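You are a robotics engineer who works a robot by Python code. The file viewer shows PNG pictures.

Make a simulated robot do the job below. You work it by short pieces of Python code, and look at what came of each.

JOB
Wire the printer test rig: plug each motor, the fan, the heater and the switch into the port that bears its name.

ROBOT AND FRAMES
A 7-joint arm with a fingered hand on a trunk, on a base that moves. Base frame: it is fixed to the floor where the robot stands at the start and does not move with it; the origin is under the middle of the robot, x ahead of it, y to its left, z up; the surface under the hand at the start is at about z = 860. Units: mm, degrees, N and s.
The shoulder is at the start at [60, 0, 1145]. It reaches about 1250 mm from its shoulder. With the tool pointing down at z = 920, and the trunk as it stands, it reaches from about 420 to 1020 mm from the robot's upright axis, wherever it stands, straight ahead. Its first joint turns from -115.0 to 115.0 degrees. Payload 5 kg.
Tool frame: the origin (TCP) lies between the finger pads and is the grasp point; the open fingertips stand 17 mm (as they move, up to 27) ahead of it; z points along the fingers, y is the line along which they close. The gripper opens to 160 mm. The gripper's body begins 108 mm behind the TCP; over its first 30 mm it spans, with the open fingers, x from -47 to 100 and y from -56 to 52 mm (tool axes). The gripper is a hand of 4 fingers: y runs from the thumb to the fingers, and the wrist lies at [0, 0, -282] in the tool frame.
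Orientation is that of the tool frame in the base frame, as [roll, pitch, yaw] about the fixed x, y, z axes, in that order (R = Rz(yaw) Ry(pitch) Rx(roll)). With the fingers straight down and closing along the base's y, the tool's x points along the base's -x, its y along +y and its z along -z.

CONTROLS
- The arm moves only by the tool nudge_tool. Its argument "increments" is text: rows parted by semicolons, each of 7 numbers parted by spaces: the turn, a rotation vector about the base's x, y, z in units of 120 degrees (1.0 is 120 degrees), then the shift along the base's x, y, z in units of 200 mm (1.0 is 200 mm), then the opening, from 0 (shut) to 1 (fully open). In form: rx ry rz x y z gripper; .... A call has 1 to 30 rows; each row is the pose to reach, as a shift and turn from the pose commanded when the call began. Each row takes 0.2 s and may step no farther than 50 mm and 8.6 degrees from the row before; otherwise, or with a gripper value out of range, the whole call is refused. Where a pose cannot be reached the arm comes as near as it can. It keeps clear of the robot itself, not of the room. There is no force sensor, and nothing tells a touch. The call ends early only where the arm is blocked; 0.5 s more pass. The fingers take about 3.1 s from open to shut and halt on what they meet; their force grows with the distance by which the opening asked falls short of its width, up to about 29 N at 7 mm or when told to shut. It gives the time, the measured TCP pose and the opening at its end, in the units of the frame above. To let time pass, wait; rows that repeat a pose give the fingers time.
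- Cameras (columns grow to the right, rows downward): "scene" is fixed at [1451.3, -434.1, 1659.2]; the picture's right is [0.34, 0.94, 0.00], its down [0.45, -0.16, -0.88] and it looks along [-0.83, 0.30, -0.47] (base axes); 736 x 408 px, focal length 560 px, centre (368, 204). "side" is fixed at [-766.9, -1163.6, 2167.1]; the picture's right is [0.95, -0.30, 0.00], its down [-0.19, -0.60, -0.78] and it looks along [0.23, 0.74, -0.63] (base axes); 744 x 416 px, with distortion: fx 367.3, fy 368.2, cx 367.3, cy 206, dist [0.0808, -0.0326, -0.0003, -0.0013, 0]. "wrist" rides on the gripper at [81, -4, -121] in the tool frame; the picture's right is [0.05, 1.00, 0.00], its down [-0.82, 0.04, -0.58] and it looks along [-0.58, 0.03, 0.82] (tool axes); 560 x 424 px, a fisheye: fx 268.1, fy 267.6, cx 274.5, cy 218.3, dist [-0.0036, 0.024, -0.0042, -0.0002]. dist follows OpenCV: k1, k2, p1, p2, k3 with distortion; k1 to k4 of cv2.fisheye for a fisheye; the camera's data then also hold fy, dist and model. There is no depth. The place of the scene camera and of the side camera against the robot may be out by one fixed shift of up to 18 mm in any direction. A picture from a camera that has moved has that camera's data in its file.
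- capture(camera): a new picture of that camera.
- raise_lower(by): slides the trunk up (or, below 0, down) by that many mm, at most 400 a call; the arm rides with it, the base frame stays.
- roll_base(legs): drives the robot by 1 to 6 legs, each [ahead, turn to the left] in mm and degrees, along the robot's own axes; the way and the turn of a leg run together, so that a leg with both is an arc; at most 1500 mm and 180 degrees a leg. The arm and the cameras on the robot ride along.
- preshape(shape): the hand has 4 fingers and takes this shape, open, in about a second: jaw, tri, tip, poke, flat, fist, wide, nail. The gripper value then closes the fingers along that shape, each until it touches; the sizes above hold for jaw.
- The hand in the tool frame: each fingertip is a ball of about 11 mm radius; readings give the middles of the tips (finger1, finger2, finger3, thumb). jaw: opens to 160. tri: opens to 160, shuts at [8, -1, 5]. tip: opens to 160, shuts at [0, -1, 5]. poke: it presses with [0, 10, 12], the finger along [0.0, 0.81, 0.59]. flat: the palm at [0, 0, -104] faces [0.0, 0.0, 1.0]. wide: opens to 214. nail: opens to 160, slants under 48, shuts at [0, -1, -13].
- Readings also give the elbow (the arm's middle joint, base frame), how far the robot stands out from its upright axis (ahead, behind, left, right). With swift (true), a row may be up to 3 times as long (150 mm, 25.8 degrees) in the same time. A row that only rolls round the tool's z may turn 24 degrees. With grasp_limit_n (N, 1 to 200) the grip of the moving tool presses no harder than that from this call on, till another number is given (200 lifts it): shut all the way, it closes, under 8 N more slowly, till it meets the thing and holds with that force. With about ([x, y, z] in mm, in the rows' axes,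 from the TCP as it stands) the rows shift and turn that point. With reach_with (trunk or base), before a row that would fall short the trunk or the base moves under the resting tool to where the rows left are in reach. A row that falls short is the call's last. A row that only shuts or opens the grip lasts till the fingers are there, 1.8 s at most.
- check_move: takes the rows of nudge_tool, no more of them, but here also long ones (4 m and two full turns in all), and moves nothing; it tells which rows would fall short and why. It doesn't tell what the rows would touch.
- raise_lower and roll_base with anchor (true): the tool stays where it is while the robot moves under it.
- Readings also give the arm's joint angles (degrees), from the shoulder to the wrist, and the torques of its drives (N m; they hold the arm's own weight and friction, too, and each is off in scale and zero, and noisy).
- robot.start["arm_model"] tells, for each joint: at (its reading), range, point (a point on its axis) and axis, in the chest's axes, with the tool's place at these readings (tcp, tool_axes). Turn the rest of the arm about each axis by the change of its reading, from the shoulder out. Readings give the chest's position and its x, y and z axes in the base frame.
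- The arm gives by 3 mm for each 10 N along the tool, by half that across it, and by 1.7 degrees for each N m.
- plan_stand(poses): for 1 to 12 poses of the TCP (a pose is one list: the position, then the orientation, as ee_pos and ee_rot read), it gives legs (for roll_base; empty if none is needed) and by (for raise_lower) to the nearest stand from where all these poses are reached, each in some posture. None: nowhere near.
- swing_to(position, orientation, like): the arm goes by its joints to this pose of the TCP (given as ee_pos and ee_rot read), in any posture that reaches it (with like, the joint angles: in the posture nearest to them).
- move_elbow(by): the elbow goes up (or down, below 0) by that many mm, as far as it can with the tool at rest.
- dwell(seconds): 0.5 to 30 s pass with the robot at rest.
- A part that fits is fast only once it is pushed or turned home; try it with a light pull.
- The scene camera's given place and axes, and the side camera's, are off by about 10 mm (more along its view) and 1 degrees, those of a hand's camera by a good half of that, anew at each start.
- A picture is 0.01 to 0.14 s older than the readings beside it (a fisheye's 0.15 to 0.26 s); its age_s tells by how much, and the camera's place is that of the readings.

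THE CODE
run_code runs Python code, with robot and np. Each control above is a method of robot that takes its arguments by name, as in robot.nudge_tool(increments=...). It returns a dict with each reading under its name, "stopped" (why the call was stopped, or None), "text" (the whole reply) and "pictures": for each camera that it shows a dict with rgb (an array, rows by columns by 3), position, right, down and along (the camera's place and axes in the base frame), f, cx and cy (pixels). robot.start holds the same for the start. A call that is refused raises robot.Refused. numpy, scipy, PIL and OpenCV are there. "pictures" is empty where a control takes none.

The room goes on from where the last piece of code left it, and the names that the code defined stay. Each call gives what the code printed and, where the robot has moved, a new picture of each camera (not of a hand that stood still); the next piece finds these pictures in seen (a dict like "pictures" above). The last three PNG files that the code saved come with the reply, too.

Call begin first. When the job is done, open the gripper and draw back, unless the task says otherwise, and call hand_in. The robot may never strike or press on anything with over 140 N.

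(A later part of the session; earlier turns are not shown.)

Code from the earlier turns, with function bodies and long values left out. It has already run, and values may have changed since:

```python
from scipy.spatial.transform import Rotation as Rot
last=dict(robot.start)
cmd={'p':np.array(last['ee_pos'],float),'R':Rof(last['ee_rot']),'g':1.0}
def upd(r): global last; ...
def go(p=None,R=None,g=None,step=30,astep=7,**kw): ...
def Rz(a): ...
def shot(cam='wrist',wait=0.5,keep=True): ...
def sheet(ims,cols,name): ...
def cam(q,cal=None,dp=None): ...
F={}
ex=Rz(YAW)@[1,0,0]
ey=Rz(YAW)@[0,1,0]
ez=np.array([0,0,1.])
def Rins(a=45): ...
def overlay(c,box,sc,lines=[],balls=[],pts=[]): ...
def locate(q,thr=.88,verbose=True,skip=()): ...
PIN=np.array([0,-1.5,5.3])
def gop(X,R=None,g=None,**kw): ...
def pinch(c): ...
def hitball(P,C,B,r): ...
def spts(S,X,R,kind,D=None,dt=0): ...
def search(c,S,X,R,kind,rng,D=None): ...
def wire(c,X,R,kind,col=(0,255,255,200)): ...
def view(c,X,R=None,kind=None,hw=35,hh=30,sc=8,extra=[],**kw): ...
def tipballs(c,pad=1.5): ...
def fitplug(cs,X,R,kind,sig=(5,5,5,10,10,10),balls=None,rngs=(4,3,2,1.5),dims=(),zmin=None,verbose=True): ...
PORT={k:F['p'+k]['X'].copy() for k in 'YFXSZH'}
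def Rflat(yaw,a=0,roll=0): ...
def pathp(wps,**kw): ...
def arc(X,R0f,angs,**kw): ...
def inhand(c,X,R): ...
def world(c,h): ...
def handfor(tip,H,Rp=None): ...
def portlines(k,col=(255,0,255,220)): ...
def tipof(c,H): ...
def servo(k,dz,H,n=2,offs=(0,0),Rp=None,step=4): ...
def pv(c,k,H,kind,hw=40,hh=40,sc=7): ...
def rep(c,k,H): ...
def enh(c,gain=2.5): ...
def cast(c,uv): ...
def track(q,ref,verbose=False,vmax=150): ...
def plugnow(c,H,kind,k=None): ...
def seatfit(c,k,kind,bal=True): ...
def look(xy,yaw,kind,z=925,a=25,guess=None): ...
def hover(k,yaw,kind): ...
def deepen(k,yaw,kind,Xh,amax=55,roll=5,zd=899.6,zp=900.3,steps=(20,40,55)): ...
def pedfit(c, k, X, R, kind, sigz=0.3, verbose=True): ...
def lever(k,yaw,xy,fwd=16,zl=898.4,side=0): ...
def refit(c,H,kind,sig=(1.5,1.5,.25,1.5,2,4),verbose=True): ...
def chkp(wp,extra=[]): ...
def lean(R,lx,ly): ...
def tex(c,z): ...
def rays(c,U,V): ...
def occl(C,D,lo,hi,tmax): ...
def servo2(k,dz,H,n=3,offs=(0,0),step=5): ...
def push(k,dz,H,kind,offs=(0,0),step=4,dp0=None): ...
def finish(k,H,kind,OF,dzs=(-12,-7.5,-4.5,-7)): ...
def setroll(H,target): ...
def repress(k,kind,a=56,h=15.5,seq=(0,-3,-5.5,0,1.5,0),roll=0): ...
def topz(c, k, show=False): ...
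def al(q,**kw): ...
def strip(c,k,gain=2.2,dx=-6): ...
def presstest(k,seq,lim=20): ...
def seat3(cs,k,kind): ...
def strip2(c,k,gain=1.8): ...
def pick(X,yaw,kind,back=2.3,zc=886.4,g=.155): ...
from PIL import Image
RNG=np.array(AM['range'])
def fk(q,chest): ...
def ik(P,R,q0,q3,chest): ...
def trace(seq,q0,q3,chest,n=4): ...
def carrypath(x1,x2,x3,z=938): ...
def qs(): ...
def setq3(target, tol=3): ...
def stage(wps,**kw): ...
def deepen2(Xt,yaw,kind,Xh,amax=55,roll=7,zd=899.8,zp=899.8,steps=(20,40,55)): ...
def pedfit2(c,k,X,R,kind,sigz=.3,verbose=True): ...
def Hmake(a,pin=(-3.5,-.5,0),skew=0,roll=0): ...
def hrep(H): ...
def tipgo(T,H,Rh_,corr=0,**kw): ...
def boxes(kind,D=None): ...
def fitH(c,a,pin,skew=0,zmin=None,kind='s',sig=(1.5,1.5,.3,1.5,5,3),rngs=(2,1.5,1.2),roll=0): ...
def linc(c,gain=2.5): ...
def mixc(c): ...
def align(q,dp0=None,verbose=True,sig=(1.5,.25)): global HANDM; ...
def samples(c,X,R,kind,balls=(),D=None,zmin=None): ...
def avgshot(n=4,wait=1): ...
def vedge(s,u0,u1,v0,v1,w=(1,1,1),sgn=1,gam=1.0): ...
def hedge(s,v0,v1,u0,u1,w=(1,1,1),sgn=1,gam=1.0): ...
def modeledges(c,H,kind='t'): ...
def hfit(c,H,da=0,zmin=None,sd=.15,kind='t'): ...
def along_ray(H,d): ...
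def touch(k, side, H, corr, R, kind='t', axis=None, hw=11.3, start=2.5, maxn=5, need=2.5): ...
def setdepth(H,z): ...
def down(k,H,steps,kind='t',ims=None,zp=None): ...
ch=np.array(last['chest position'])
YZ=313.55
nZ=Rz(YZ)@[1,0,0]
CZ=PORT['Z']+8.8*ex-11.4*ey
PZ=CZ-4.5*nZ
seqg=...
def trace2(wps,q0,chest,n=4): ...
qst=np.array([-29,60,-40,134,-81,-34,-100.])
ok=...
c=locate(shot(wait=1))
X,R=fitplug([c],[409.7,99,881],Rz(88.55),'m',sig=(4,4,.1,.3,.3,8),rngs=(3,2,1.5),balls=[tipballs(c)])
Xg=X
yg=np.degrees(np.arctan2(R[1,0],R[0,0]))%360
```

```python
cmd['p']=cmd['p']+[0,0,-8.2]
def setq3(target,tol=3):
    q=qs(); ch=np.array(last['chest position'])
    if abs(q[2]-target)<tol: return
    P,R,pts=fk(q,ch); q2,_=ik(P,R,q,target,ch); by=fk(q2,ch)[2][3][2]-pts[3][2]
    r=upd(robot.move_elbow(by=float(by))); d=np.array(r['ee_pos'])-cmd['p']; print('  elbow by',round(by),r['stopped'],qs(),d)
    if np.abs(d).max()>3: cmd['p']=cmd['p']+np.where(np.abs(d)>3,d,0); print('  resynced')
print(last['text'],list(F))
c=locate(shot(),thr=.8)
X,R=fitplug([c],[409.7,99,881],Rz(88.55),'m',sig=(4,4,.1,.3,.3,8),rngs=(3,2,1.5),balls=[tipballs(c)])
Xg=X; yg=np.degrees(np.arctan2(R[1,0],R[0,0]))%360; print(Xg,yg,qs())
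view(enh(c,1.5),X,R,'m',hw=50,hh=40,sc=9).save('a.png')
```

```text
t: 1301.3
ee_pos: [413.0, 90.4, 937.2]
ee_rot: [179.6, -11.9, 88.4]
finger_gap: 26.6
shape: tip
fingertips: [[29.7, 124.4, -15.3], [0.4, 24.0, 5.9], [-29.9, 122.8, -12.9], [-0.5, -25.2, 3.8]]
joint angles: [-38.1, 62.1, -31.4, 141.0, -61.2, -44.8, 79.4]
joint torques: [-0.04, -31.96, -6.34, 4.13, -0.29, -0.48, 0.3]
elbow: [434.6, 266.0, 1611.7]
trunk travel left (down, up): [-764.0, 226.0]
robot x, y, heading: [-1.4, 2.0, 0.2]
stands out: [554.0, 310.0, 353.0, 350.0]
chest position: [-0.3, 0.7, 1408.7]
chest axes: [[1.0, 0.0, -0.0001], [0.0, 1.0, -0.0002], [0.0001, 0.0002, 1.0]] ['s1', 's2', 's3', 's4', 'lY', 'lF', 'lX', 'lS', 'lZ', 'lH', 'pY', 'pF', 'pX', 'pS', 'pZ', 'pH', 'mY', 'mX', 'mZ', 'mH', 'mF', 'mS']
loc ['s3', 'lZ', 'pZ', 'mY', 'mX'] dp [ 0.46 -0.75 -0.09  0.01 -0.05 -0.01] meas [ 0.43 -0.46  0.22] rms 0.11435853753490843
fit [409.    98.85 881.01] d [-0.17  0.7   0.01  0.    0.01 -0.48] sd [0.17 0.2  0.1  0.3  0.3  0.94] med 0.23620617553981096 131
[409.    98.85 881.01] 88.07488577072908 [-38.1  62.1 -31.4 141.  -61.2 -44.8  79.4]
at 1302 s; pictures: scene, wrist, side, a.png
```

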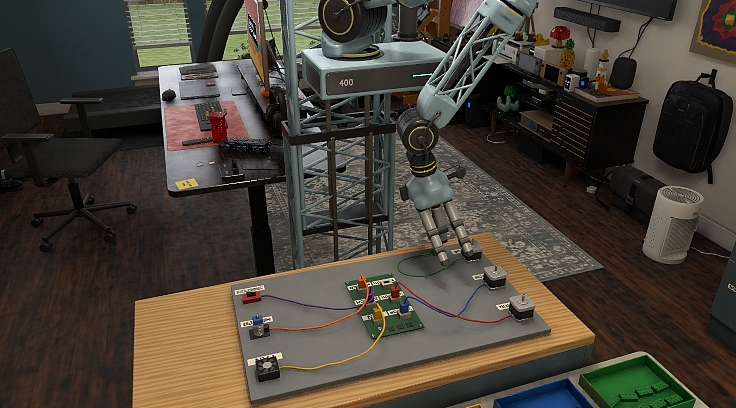

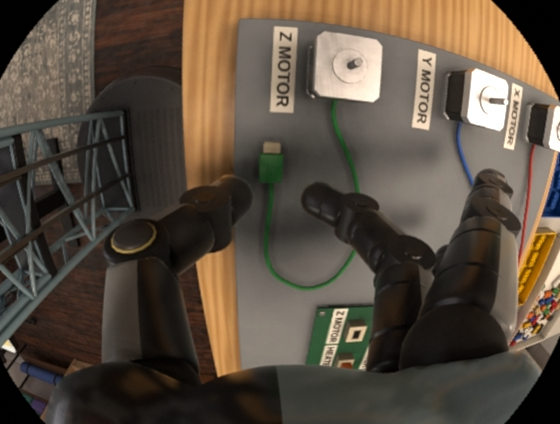

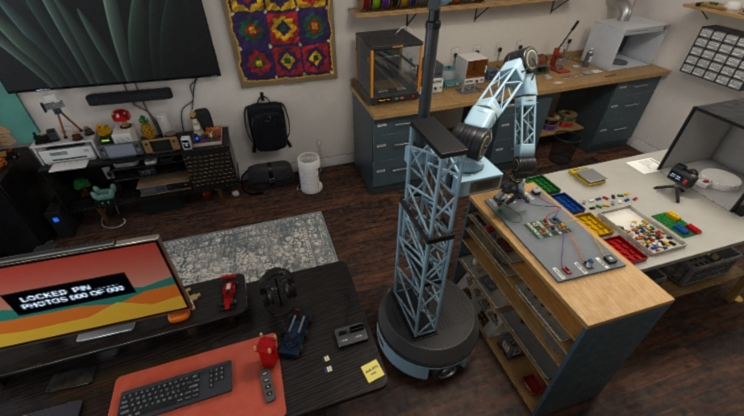

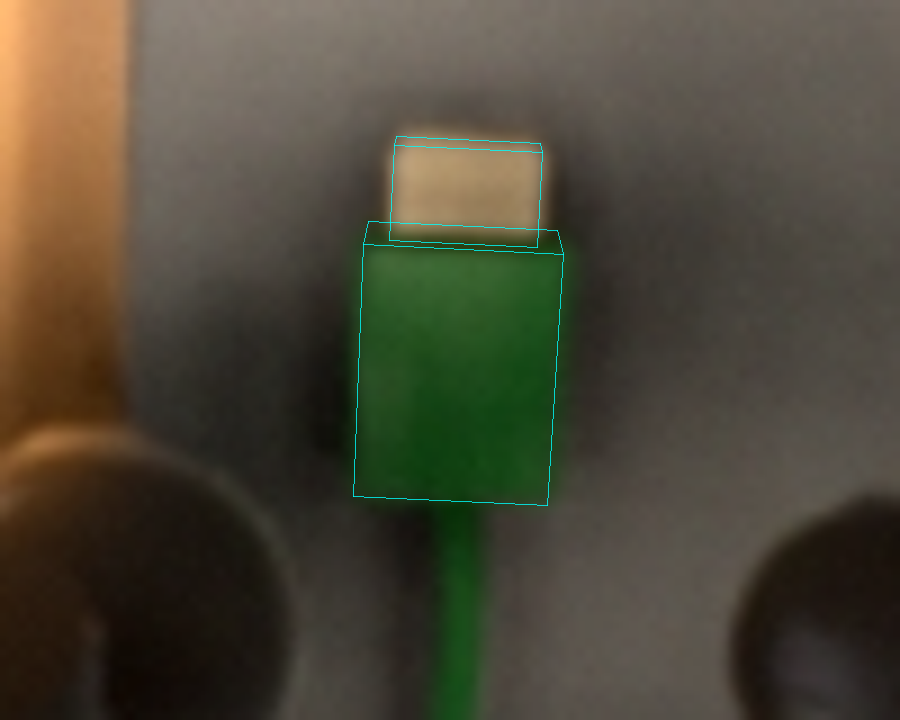

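```python
if chkp([([409,95.5,925],Rflat(88.2)),([409,95.5,886],Rflat(88.2))]):
    c=pick(Xg,88.2,'m',back=3.3); print(qs(),last['chest position'])
```

```text
every row is in reach
loc ['s3', 'pZ', 'mY'] dp [ 0.17  0.29 -0.74 -0.04  0.01  0.08] meas [ 0.91  0.29 -1.5 ] rms 0.046645754963752374
down [408.73  95.45 887.67] [ 0.78 -0.03  0.8 ] [-0.59, -30.56, -5.94, 4.02, -0.01, -0.46, 0.26]
15.4 [[30.7, 107.0, -1.9], [-0.9, 16.1, 5.3], [-29.9, 107.3, -0.8], [0.0, -20.1, 4.3]] [407.61  95.69 887.66]
13.4 [[30.1, 101.1, 2.5], [0.4, 16.0, 5.6], [-30.4, 109.5, -3.3], [0.0, -20.1, 4.3]]
[-46.5  63.9 -29.7 138.5 -56.2 -32.4  85.9] [-1.1, 0.4, 1408.3]
at 1312 s; pictures: scene, wrist, side, a.png
```

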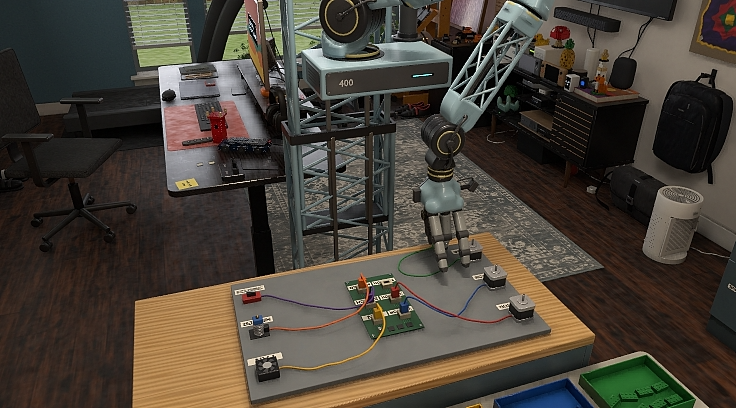

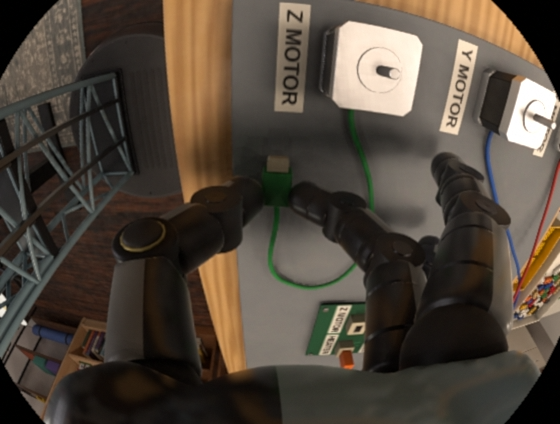

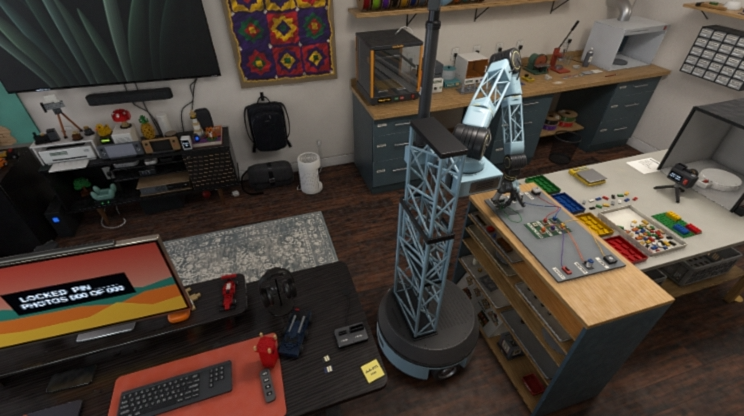

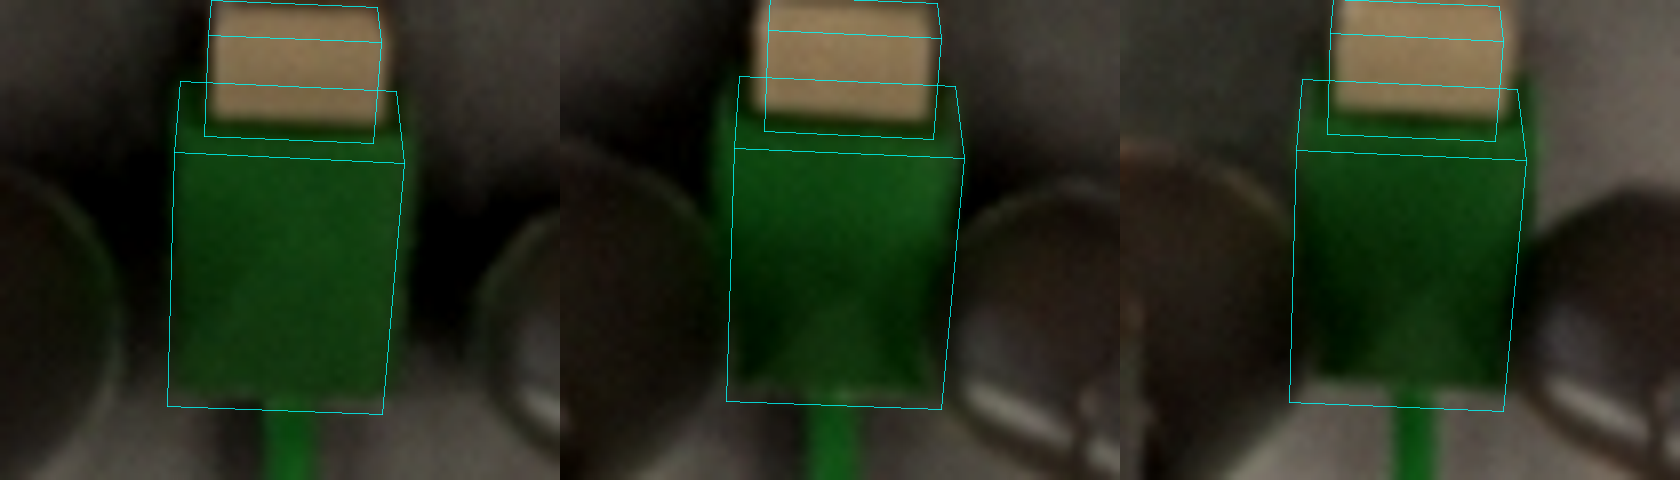

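```python
YZ=311.0; nZ=Rz(YZ)@[1,0,0]; PZ=CZ-5*nZ
gop([410,90,930],Rflat(88.2),step=8)
ok=stage([([420,55,948],Rflat(130)),([440,5,952],Rflat(180)),([455,-35,955],Rflat(230)),([475,-55,962],Rflat(275)),([490,-65,962],Rflat(YZ))],step=14,astep=6)
print(last['chest position'],np.array(last['ee_pos'])-cmd['p'])
if ok:
    setq3(-49)
    chkp([([PZ[0],PZ[1],930],Rflat(YZ)),([PZ[0],PZ[1],901],Rflat(YZ)),([PZ[0],PZ[1],901],Rflat(YZ,20)),([PZ[0],PZ[1],901],Rflat(YZ,40,4))])
c=locate(shot())
```

```text
every row is in reach
[420  55 948] [-50.7  64.5 -41.6 140.6 -67.9 -40.5  51.3] 13.8
every row is in reach
[440   5 952] [-51.6  72.6 -51.4 138.9 -71.6 -52.1   2.5] 13.8
every row is in reach
[455 -35 955] [-51.   79.9 -58.1 137.2 -72.9 -61.1 -47.5] 13.8
every row is in reach
[475 -55 962] [-51.3  85.  -63.7 135.2 -74.4 -67.9 -90.5] 13.8
every row is in reach
[490 -65 962] [ -51.5   92.   -65.5  132.1  -71.7  -73.3 -124.6] 13.8
[-0.6, 0.7, 1426.6] [-0.07 -0.12 -0.5 ]
  elbow by 179 None [ -37.7   70.4  -49.5  132.2  -77.2  -47.2 -132.9] [-0.47 -0.42 -0.4 ]
every row is in reach
loc ['s1', 's4', 'lY', 'pZ', 'mX'] dp [-0.05 -0.06 -1.3  -0.1   0.15 -0.28] meas [-0.27  0.08 -0.4 ] rms 0.08445373679766903
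at 1326 s; pictures: scene, wrist, side
```

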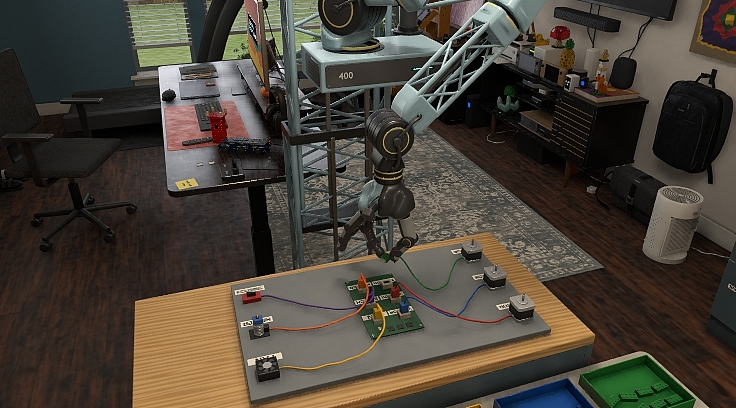

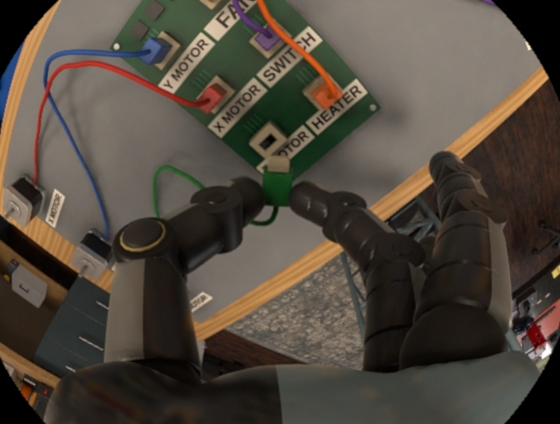

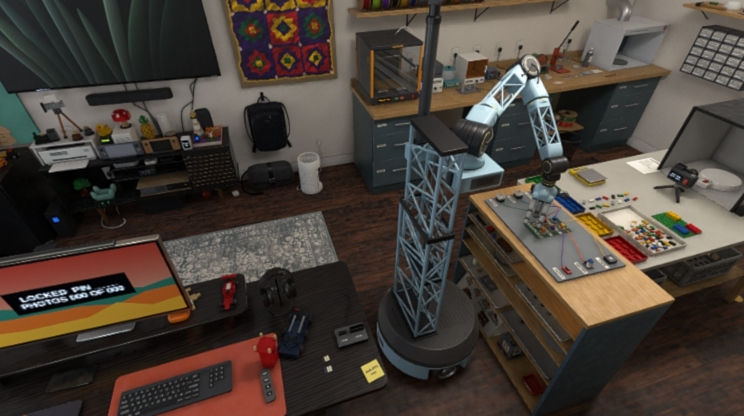

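```python
stage([([PZ[0],PZ[1],945],Rflat(YZ)),([PZ[0],PZ[1],925],Rflat(YZ))],step=6,astep=4); gop([PZ[0],PZ[1],912],step=4)
c=locate(shot(),thr=.85); H=fitH(c,0,(-4.3,0,6.4),kind='m',sig=(2,2,.5,3,3,4),rngs=(3,2,1.5)); Xh,Rh=world(c,H); print(c['gap'],qs(),last['joint torques'])
view(enh(c,1.8),Xh,Rh,'m',hw=90,hh=70,sc=5.5,extra=portlines('Z')).save('a.png')
```

```text
every row is in reach
[506. -78. 945.] [ -35.6   72.5  -48.9  128.8  -77.6  -47.2 -132.1] 13.8
every row is in reach
[506. -78. 925.] [ -34.9   74.4  -47.4  127.8  -75.3  -47.  -133.2] 13.8
loc ['s1', 's3', 's4', 'lY', 'mX'] dp [ 0.1   0.21 -0.82 -0.14  0.21 -0.26] meas [ 0.16 -0.3  -1.6 ] rms 0.06516190892985789
alpha 4.6 skew 2.2 roll 3.1 pinch [-5.4   0.8   6.05]
13.8 [ -34.5   75.7  -46.4  127.   -73.9  -46.8 -133.8] [0.19, -35.24, -11.49, 3.2, -0.14, 0.03, 0.48]
at 1330 s; pictures: scene, wrist, side, a.png
```

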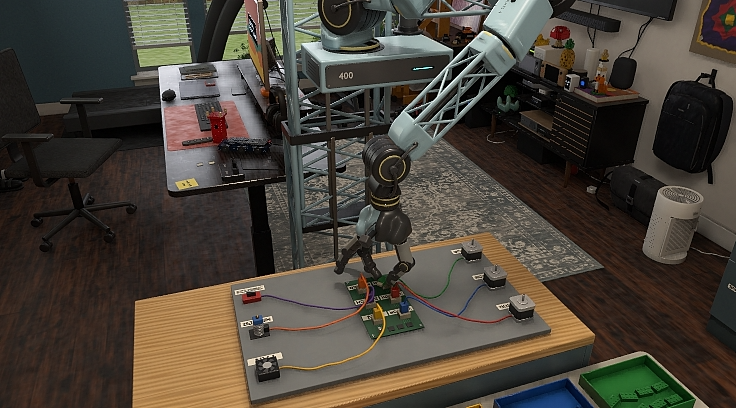

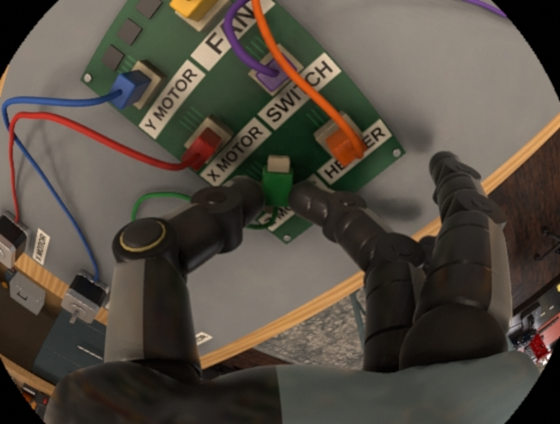

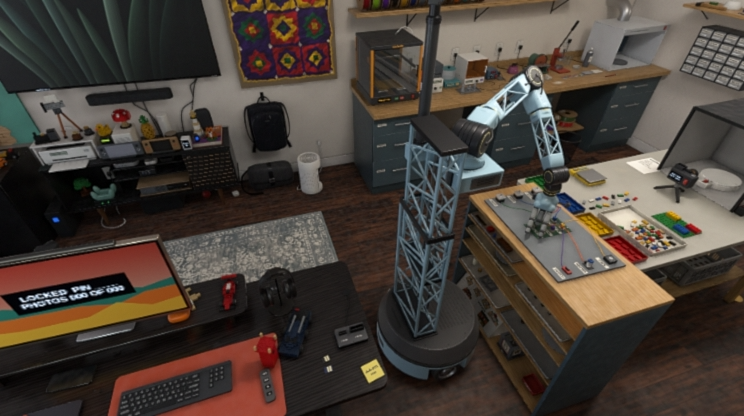

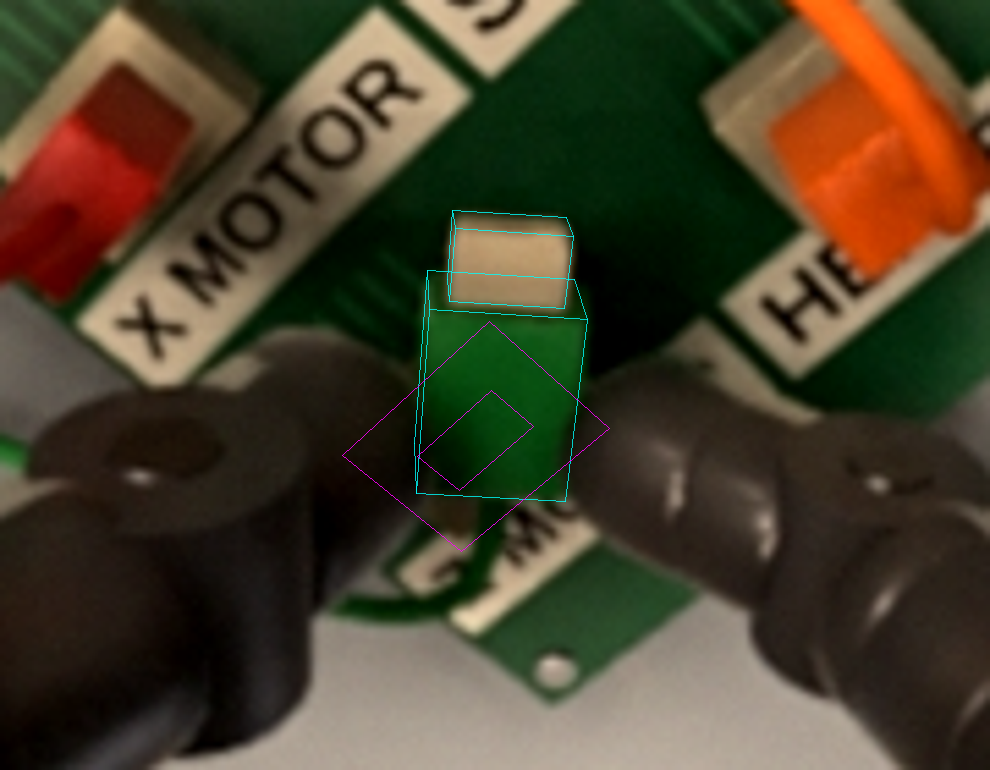

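```python
Xb=Xh+Rh@[0,0,-6]; d=(CZ-0.3*nZ)-Xb; xy=(cmd['p']+cmd['R']@PIN+d)[:2]; ims=[]; dz=.6
gop([*xy,906.5+dz],step=2.5); gop([*xy,900.6+dz],step=1); c=locate(shot(),thr=.85,verbose=False); print('deep',pinch(c),c['gap'],last['joint torques'])
H=fitH(c,1,(-5,0,2),kind='m',sig=(2,2,.7,5,3,4),rngs=(3,2,1.5)); ims.append(view(enh(c,1.8),*world(c,H),'m',hw=28,hh=38,sc=7))
a0=0
for a1 in (20,40):
    if not chkp([([*xy,901.1+dz],Rflat(YZ,a1,4*max(0,(a1-22)/18)))]): break
    arc([*xy,901.1+dz],lambda a:Rflat(YZ,a,4*max(0,(a-22)/18)),np.arange(a0+2.5,a1+.1,2.5)); a0=a1
    c=locate(shot(),thr=.85); print(a1,pinch(c),c['gap'],last['joint torques'],qs())
    H=fitH(c,a1*.72,(-5,0,1.0),kind='m',sig=(2,2,.5,3,6,3),rngs=(4,3,2,1.5)); ims.append(view(enh(c,1.8),*world(c,H),'m',hw=28,hh=38,sc=7))
    X,R=world(c,H); g=np.array([[a,b,-6] for a in np.linspace(-10.5,10.5,43) for b in np.linspace(-8,8,33)]); l=(X+g@R.T-PORT['Z'])@np.stack([ex,ey,ez],1); ins=(np.abs(l[:,0])<9)&(np.abs(l[:,1])<11.3); print('  low',l[ins,2].min(),Rot.from_matrix(R).as_euler('xyz',degrees=True))
sheet(ims,3,'a.png')
```

```text
deep [507.43 -77.64 901.1 ] 13.6 [0.32, -34.83, -11.22, 3.62, -0.26, -0.04, 0.4]
alpha 4.2 skew 0.8 roll 0.0 pinch [-4.87  0.23  1.52]
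every row is in reach
loc ['s1', 's3', 's4', 'lS', 'mX'] dp [ 0.26  0.26 -0.82 -0.09  0.16  0.08] meas [ 0.31  0.46 -0.48] rms 0.12082202807035701
20 [507.06 -77.79 900.87] 12.3 [-0.47, -31.33, -11.64, 6.43, 0.06, 0.38, 0.32] [ -50.    83.9  -46.6  133.4  -41.8  -41.7 -144.4]
alpha 10.9 skew 0.6 roll 0.7 pinch [-4.82  2.59  1.12]
  low -0.04512542740690151 [  0.65  -9.05 -49.45]
every row is in reach
loc ['s1', 's3', 's4', 'lF', 'lS', 'mH', 'mS'] dp [ 0.67  0.5  -0.79 -0.23  0.08  0.16] meas [-0.06 -0.13 -1.05] rms 0.1532684685302186
40 [507.48 -77.56 900.92] 12.3 [-0.33, -28.86, -12.14, 9.35, 0.17, 0.69, 0.31] [ -68.9   95.2  -45.   133.3  -21.3  -28.6 -141.3]
alpha 26.1 skew 0.0 roll -1.8 pinch [-5.43  1.27  1.15]
  low -0.7778822911960788 [ -6.17 -13.97 -47.82]
at 1338 s; pictures: scene, wrist, side, a.png
```

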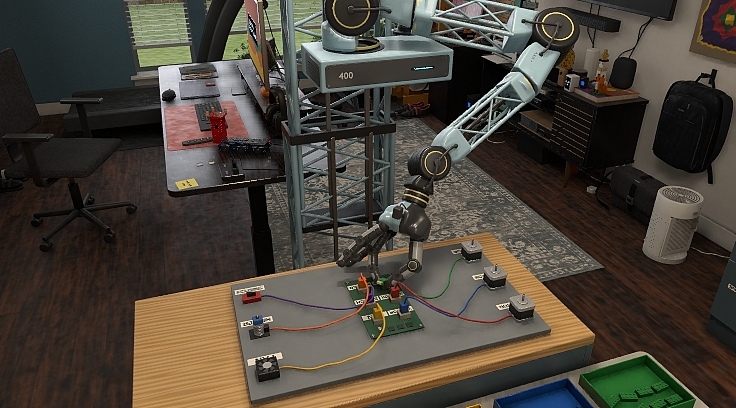

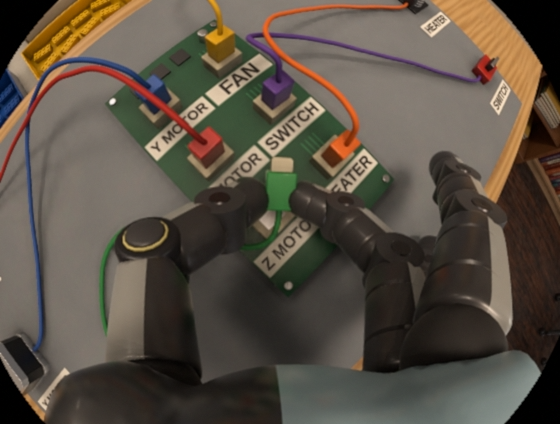

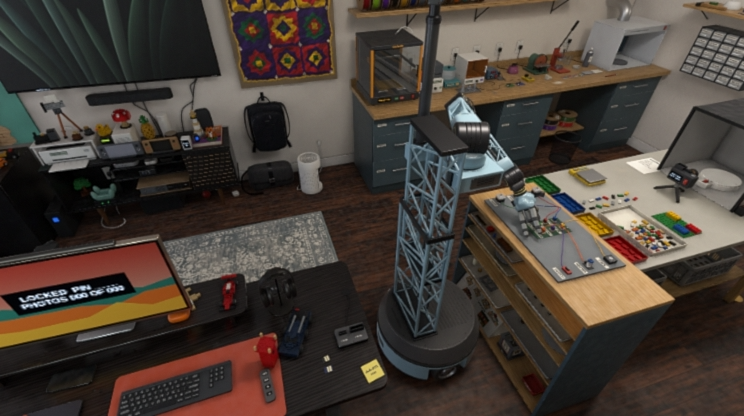

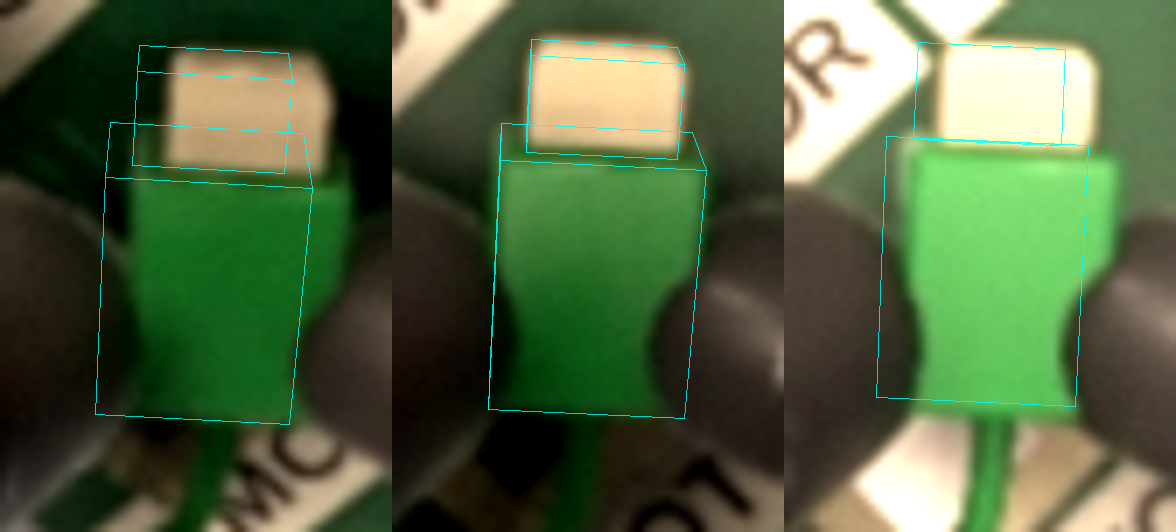

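```python
if chkp([([*xy,901.1+dz],Rflat(YZ,46,5.5)),([*xy,901.1+dz],Rflat(YZ,52,7))]):
    arc([*xy,901.2+dz],lambda a:Rflat(YZ,a,4+(a-40)/4),np.arange(42,52.1,2))
c=locate(shot(),thr=.85); print(pinch(c),c['gap'],last['joint torques'],qs(),last['elbow'])
H=fitH(c,37,(-5,3.4,.7),kind='m',sig=(2,2,.4,3,6,3),rngs=(3,2,1.5))
X,R=world(c,H); l=(X+g@R.T-PORT['Z'])@np.stack([ex,ey,ez],1); ins=(np.abs(l[:,0])<9)&(np.abs(l[:,1])<11.3); print('  low',l[ins,2].min(),Rot.from_matrix(R).as_euler('xyz',degrees=True))
sheet([view(enh(c,1.4),X,R,'m',hw=30,hh=38,sc=9),view(enh(c,1.4),X,hw=30,hh=38,sc=9)],2,'a.png')
```

```text
every row is in reach
loc ['s1', 's3', 's4', 'lF', 'lS'] dp [ 0.69  0.45 -0.75 -0.08  0.31 -0.21] meas [ 2.35 -0.09  0.48] rms 0.12570781066531939
[507.47 -77.61 901.03] 12.1 [-0.03, -29.01, -12.24, 11.7, 0.11, 0.83, 0.22] [ -74.4   98.1  -40.7  130.2    5.   -16.2 -160.5] [217.7, 462.8, 1328.5]
alpha 34.9 skew -1.2 roll -0.1 pinch [-5.91  1.67  0.93]
  low -0.5858861445400407 [ -8.1  -16.66 -45.76]
at 1343 s; pictures: scene, wrist, side, a.png
```

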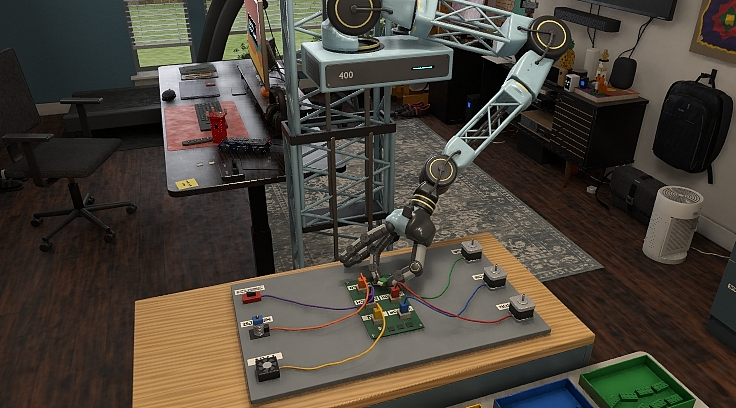

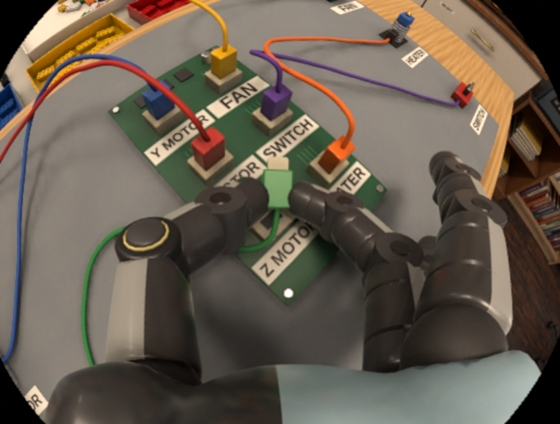

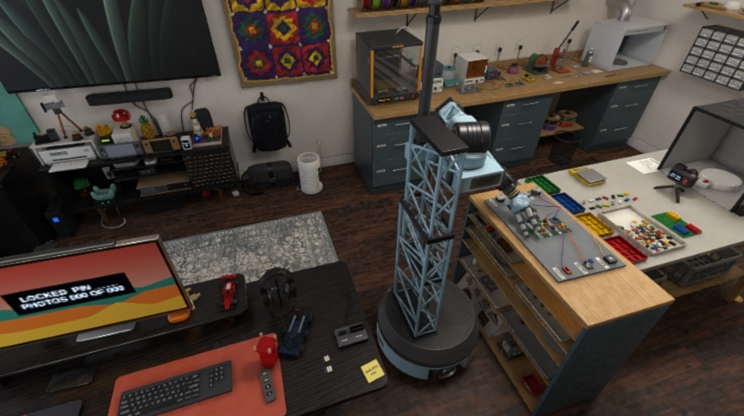

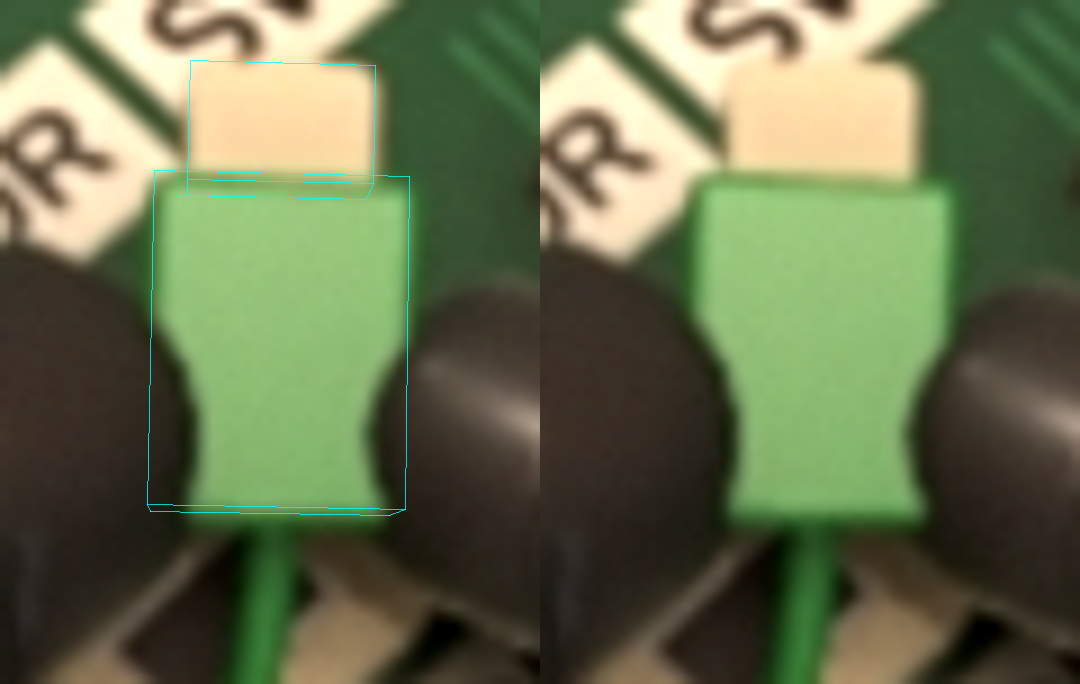

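```python
p0=cmd['p']+cmd['R']@PIN
gop(p0+[0,0,5],step=2)
ok=stage([(p0+[-6,6,22],Rflat(YZ-2,40,3)),([487,-58,952],lean(Rflat(300),-22,14))],step=8,astep=4)
if ok: ok=stage([([487,-58,958],lean(Rflat(260),-22,8)),([492,-62,958],lean(Rflat(220),-24,4))],step=12,astep=6)
if ok:
    setq3(-35); ok=stage([([500,-68,952],lean(Rflat(190),-30,0)),([514,-70,935],Rins(56))],step=10,astep=5)
c=al(shot(wait=1)); print(c['dp'],c['gap'],last['chest position'])
H=fitH(c,35,(-5.4,1.5,.3),kind='m',sig=(2,2,.15,2,4,3),rngs=(3,2.5,2,1.5,1.2))
sheet([view(enh(c,1.8),*world(c,H),'m',hw=28,hh=38,sc=9),view(enh(c,1.8),world(c,H)[0],hw=28,hh=38,sc=9)],2,'a.png')
```

```text
every row is in reach
[501. -72. 924.] [ -65.6   88.9  -42.9  135.3  -14.   -26.2 -150.9] 12.4
every row is in reach
[487 -58 952] [ -52.3   78.8  -43.9  142.7  -24.4  -46.6 -145.2] 12.8
every row is in reach
[487 -58 958] [ -36.    68.1  -35.5  144.   -21.8  -47.9 -124.9] 12.8
every row is in reach
[492 -62 958] [ -20.1   62.1  -24.9  143.9  -17.7  -48.4 -102.1] 12.8
  elbow by -46 None [-31.9  68.6 -35.3 143.9 -24.5 -53.7 -86.5] [ 1.3   0.78 -1.26]
every row is in reach
[500 -68 952] [-18.5  67.2 -26.9 144.  -20.4 -61.7 -71. ] 12.8
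every row is in reach
[514 -70 935] [-14.8  69.6 -22.5 142.1 -14.5 -65.5 -65.3] 12.8
[-0.77 -0.02 -1.01 -0.18 -0.15  0.26] 12.8 [-1.0, 0.4, 1428.7]
alpha 33.5 skew -3.0 roll -0.1 pinch [-4.24  0.93  0.41]
at 1366 s; pictures: scene, wrist, side, a.png
```

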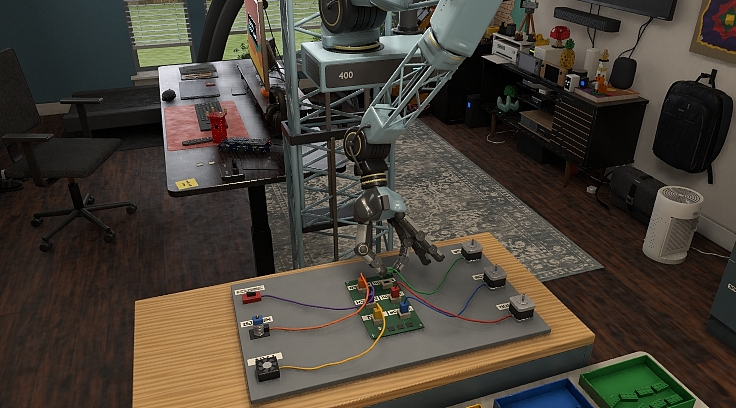

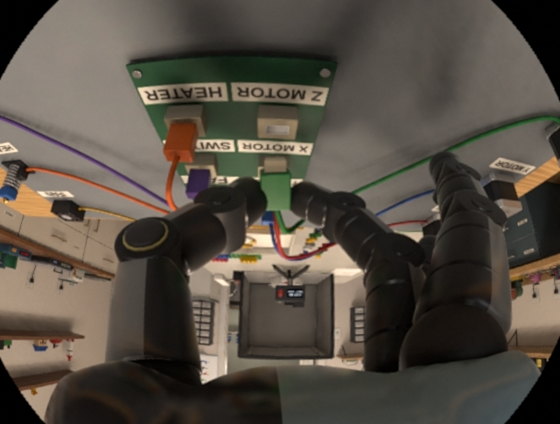

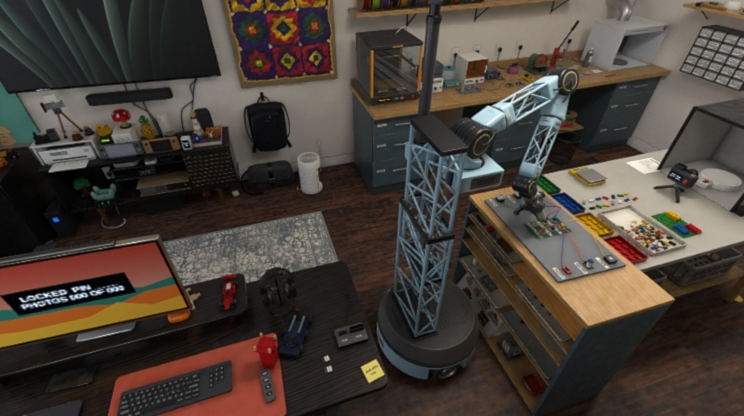

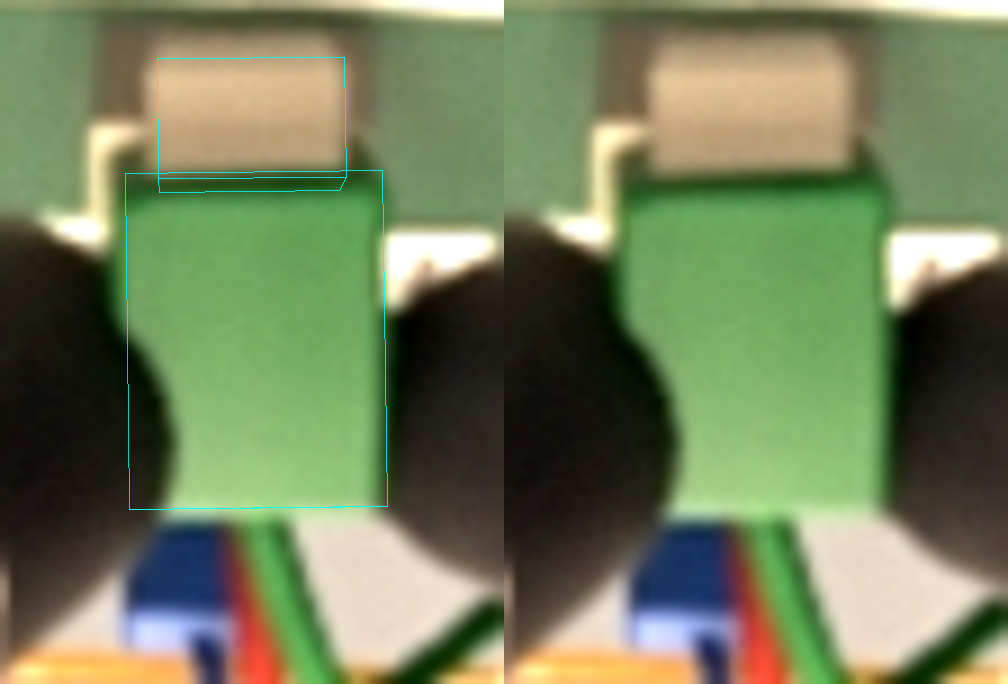

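```python
go(g=.04,grasp_limit_n=4); s1=shot(wait=.5); s2=shot(wait=2); print(s1['gap'],s2['gap'],s2['tips'],last['t']); c=al(s2); ims=[overlay(enh(cam(s1),1.6),(248,147,306,223),8)]
for a,rl in ((22,-8),(22,-18)):
    H=fitH(c,a,(-5,0,-1.5),skew=3,kind='m',sig=(2,2,1,5,5,3),rngs=(3,2.5,2,1.5,1.2),roll=rl); ims.append(overlay(enh(c,1.6),(248,147,306,223),8,lines=wire(c,*world(c,H),'m')))
sheet(ims,3,'a.png')
q=robot.capture(camera='scene')['pictures']['scene']; Image.fromarray(q['rgb']).crop((345,240,445,310)).resize((1100,770),Image.BICUBIC).save('b.png')
```

```text
11.1 11.1 [[29.5, 103.4, -1.6], [0.5, 15.3, 6.1], [-30.3, 111.5, -3.1], [-0.8, -16.8, 3.9]] 1374.5
alpha 22.5 skew -5.0 roll -8.0 pinch [-4.87  1.43 -1.52]
alpha 23.4 skew -5.3 roll -10.0 pinch [-4.81  1.56 -1.73]
at 1377 s; pictures: scene, wrist, side, a.png, b.png
```

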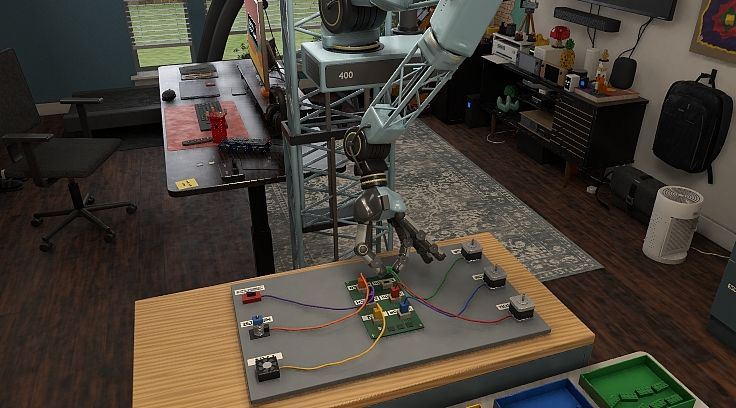

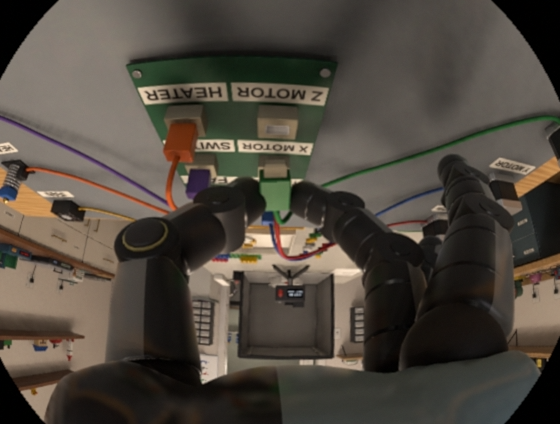

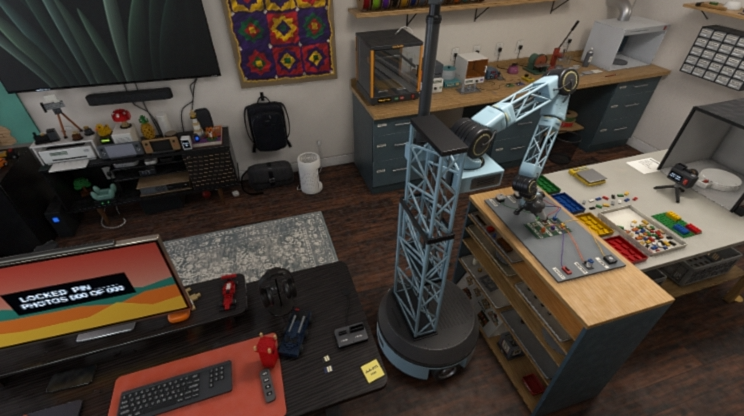

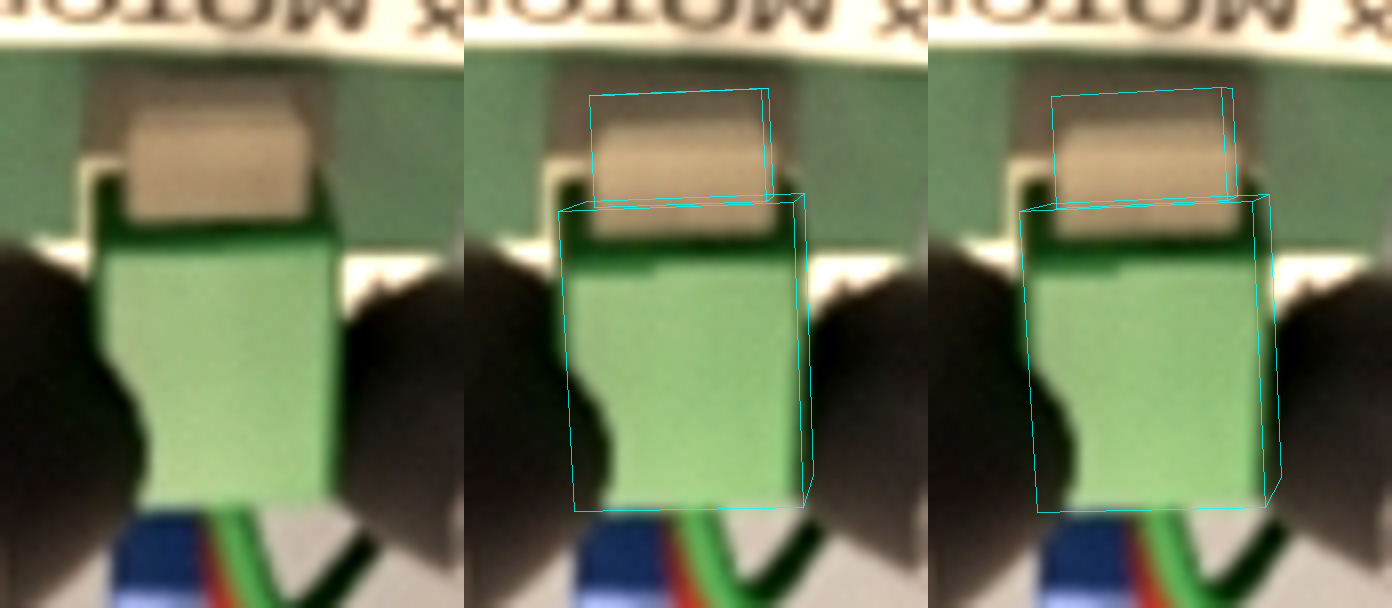

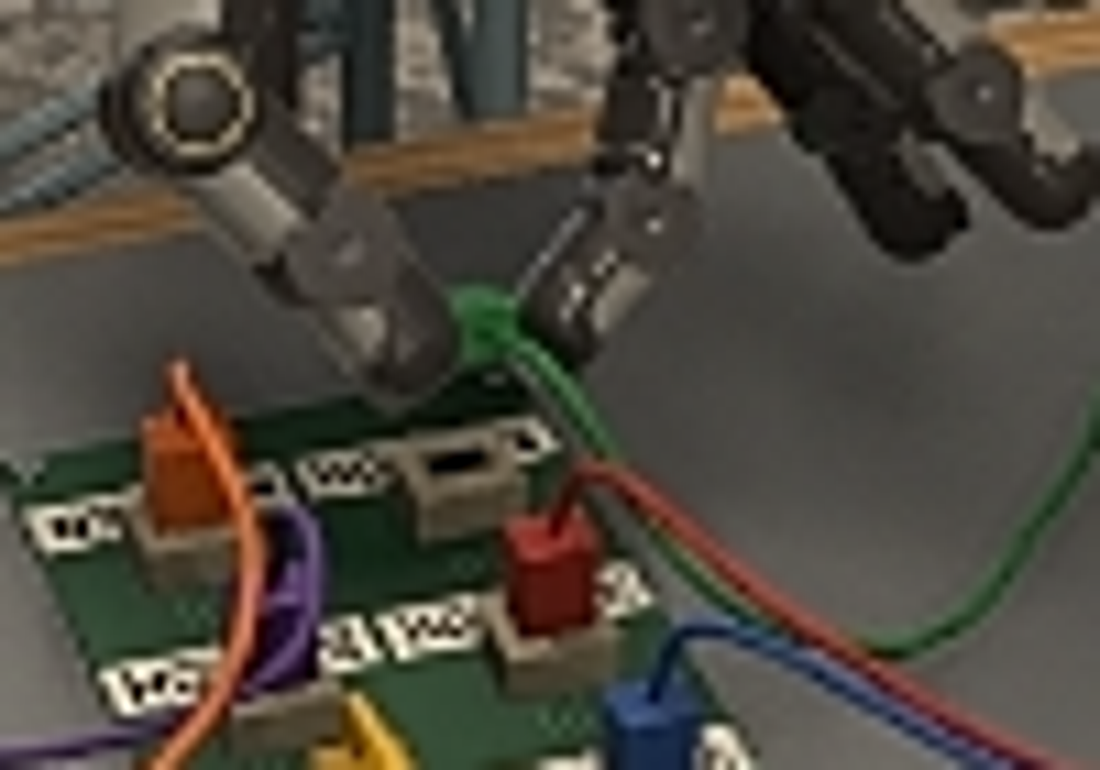

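```python
ims=[]
for a,zp in ((0,-1.5),(6,-1.5),(4,-4)):
    H=fitH(c,a,(-5,1.4,zp),skew=4,kind='m',sig=(2,2,1,4,5,3),rngs=(3,2.5,2,1.5,1.2),roll=-6); ims.append(overlay(enh(c,1.6),(248,147,306,223),8,lines=wire(c,*world(c,H),'m')))
sheet(ims,3,'a.png')
```

```text
alpha -5.8 skew -6.1 roll -2.6 pinch [-6.68  1.5  -0.4 ]
alpha -1.5 skew -7.5 roll -3.1 pinch [-6.31  1.64 -0.21]
alpha 7.8 skew -3.4 roll -3.8 pinch [-3.71  1.14 -4.14]
at 1377 s; pictures: a.png
```

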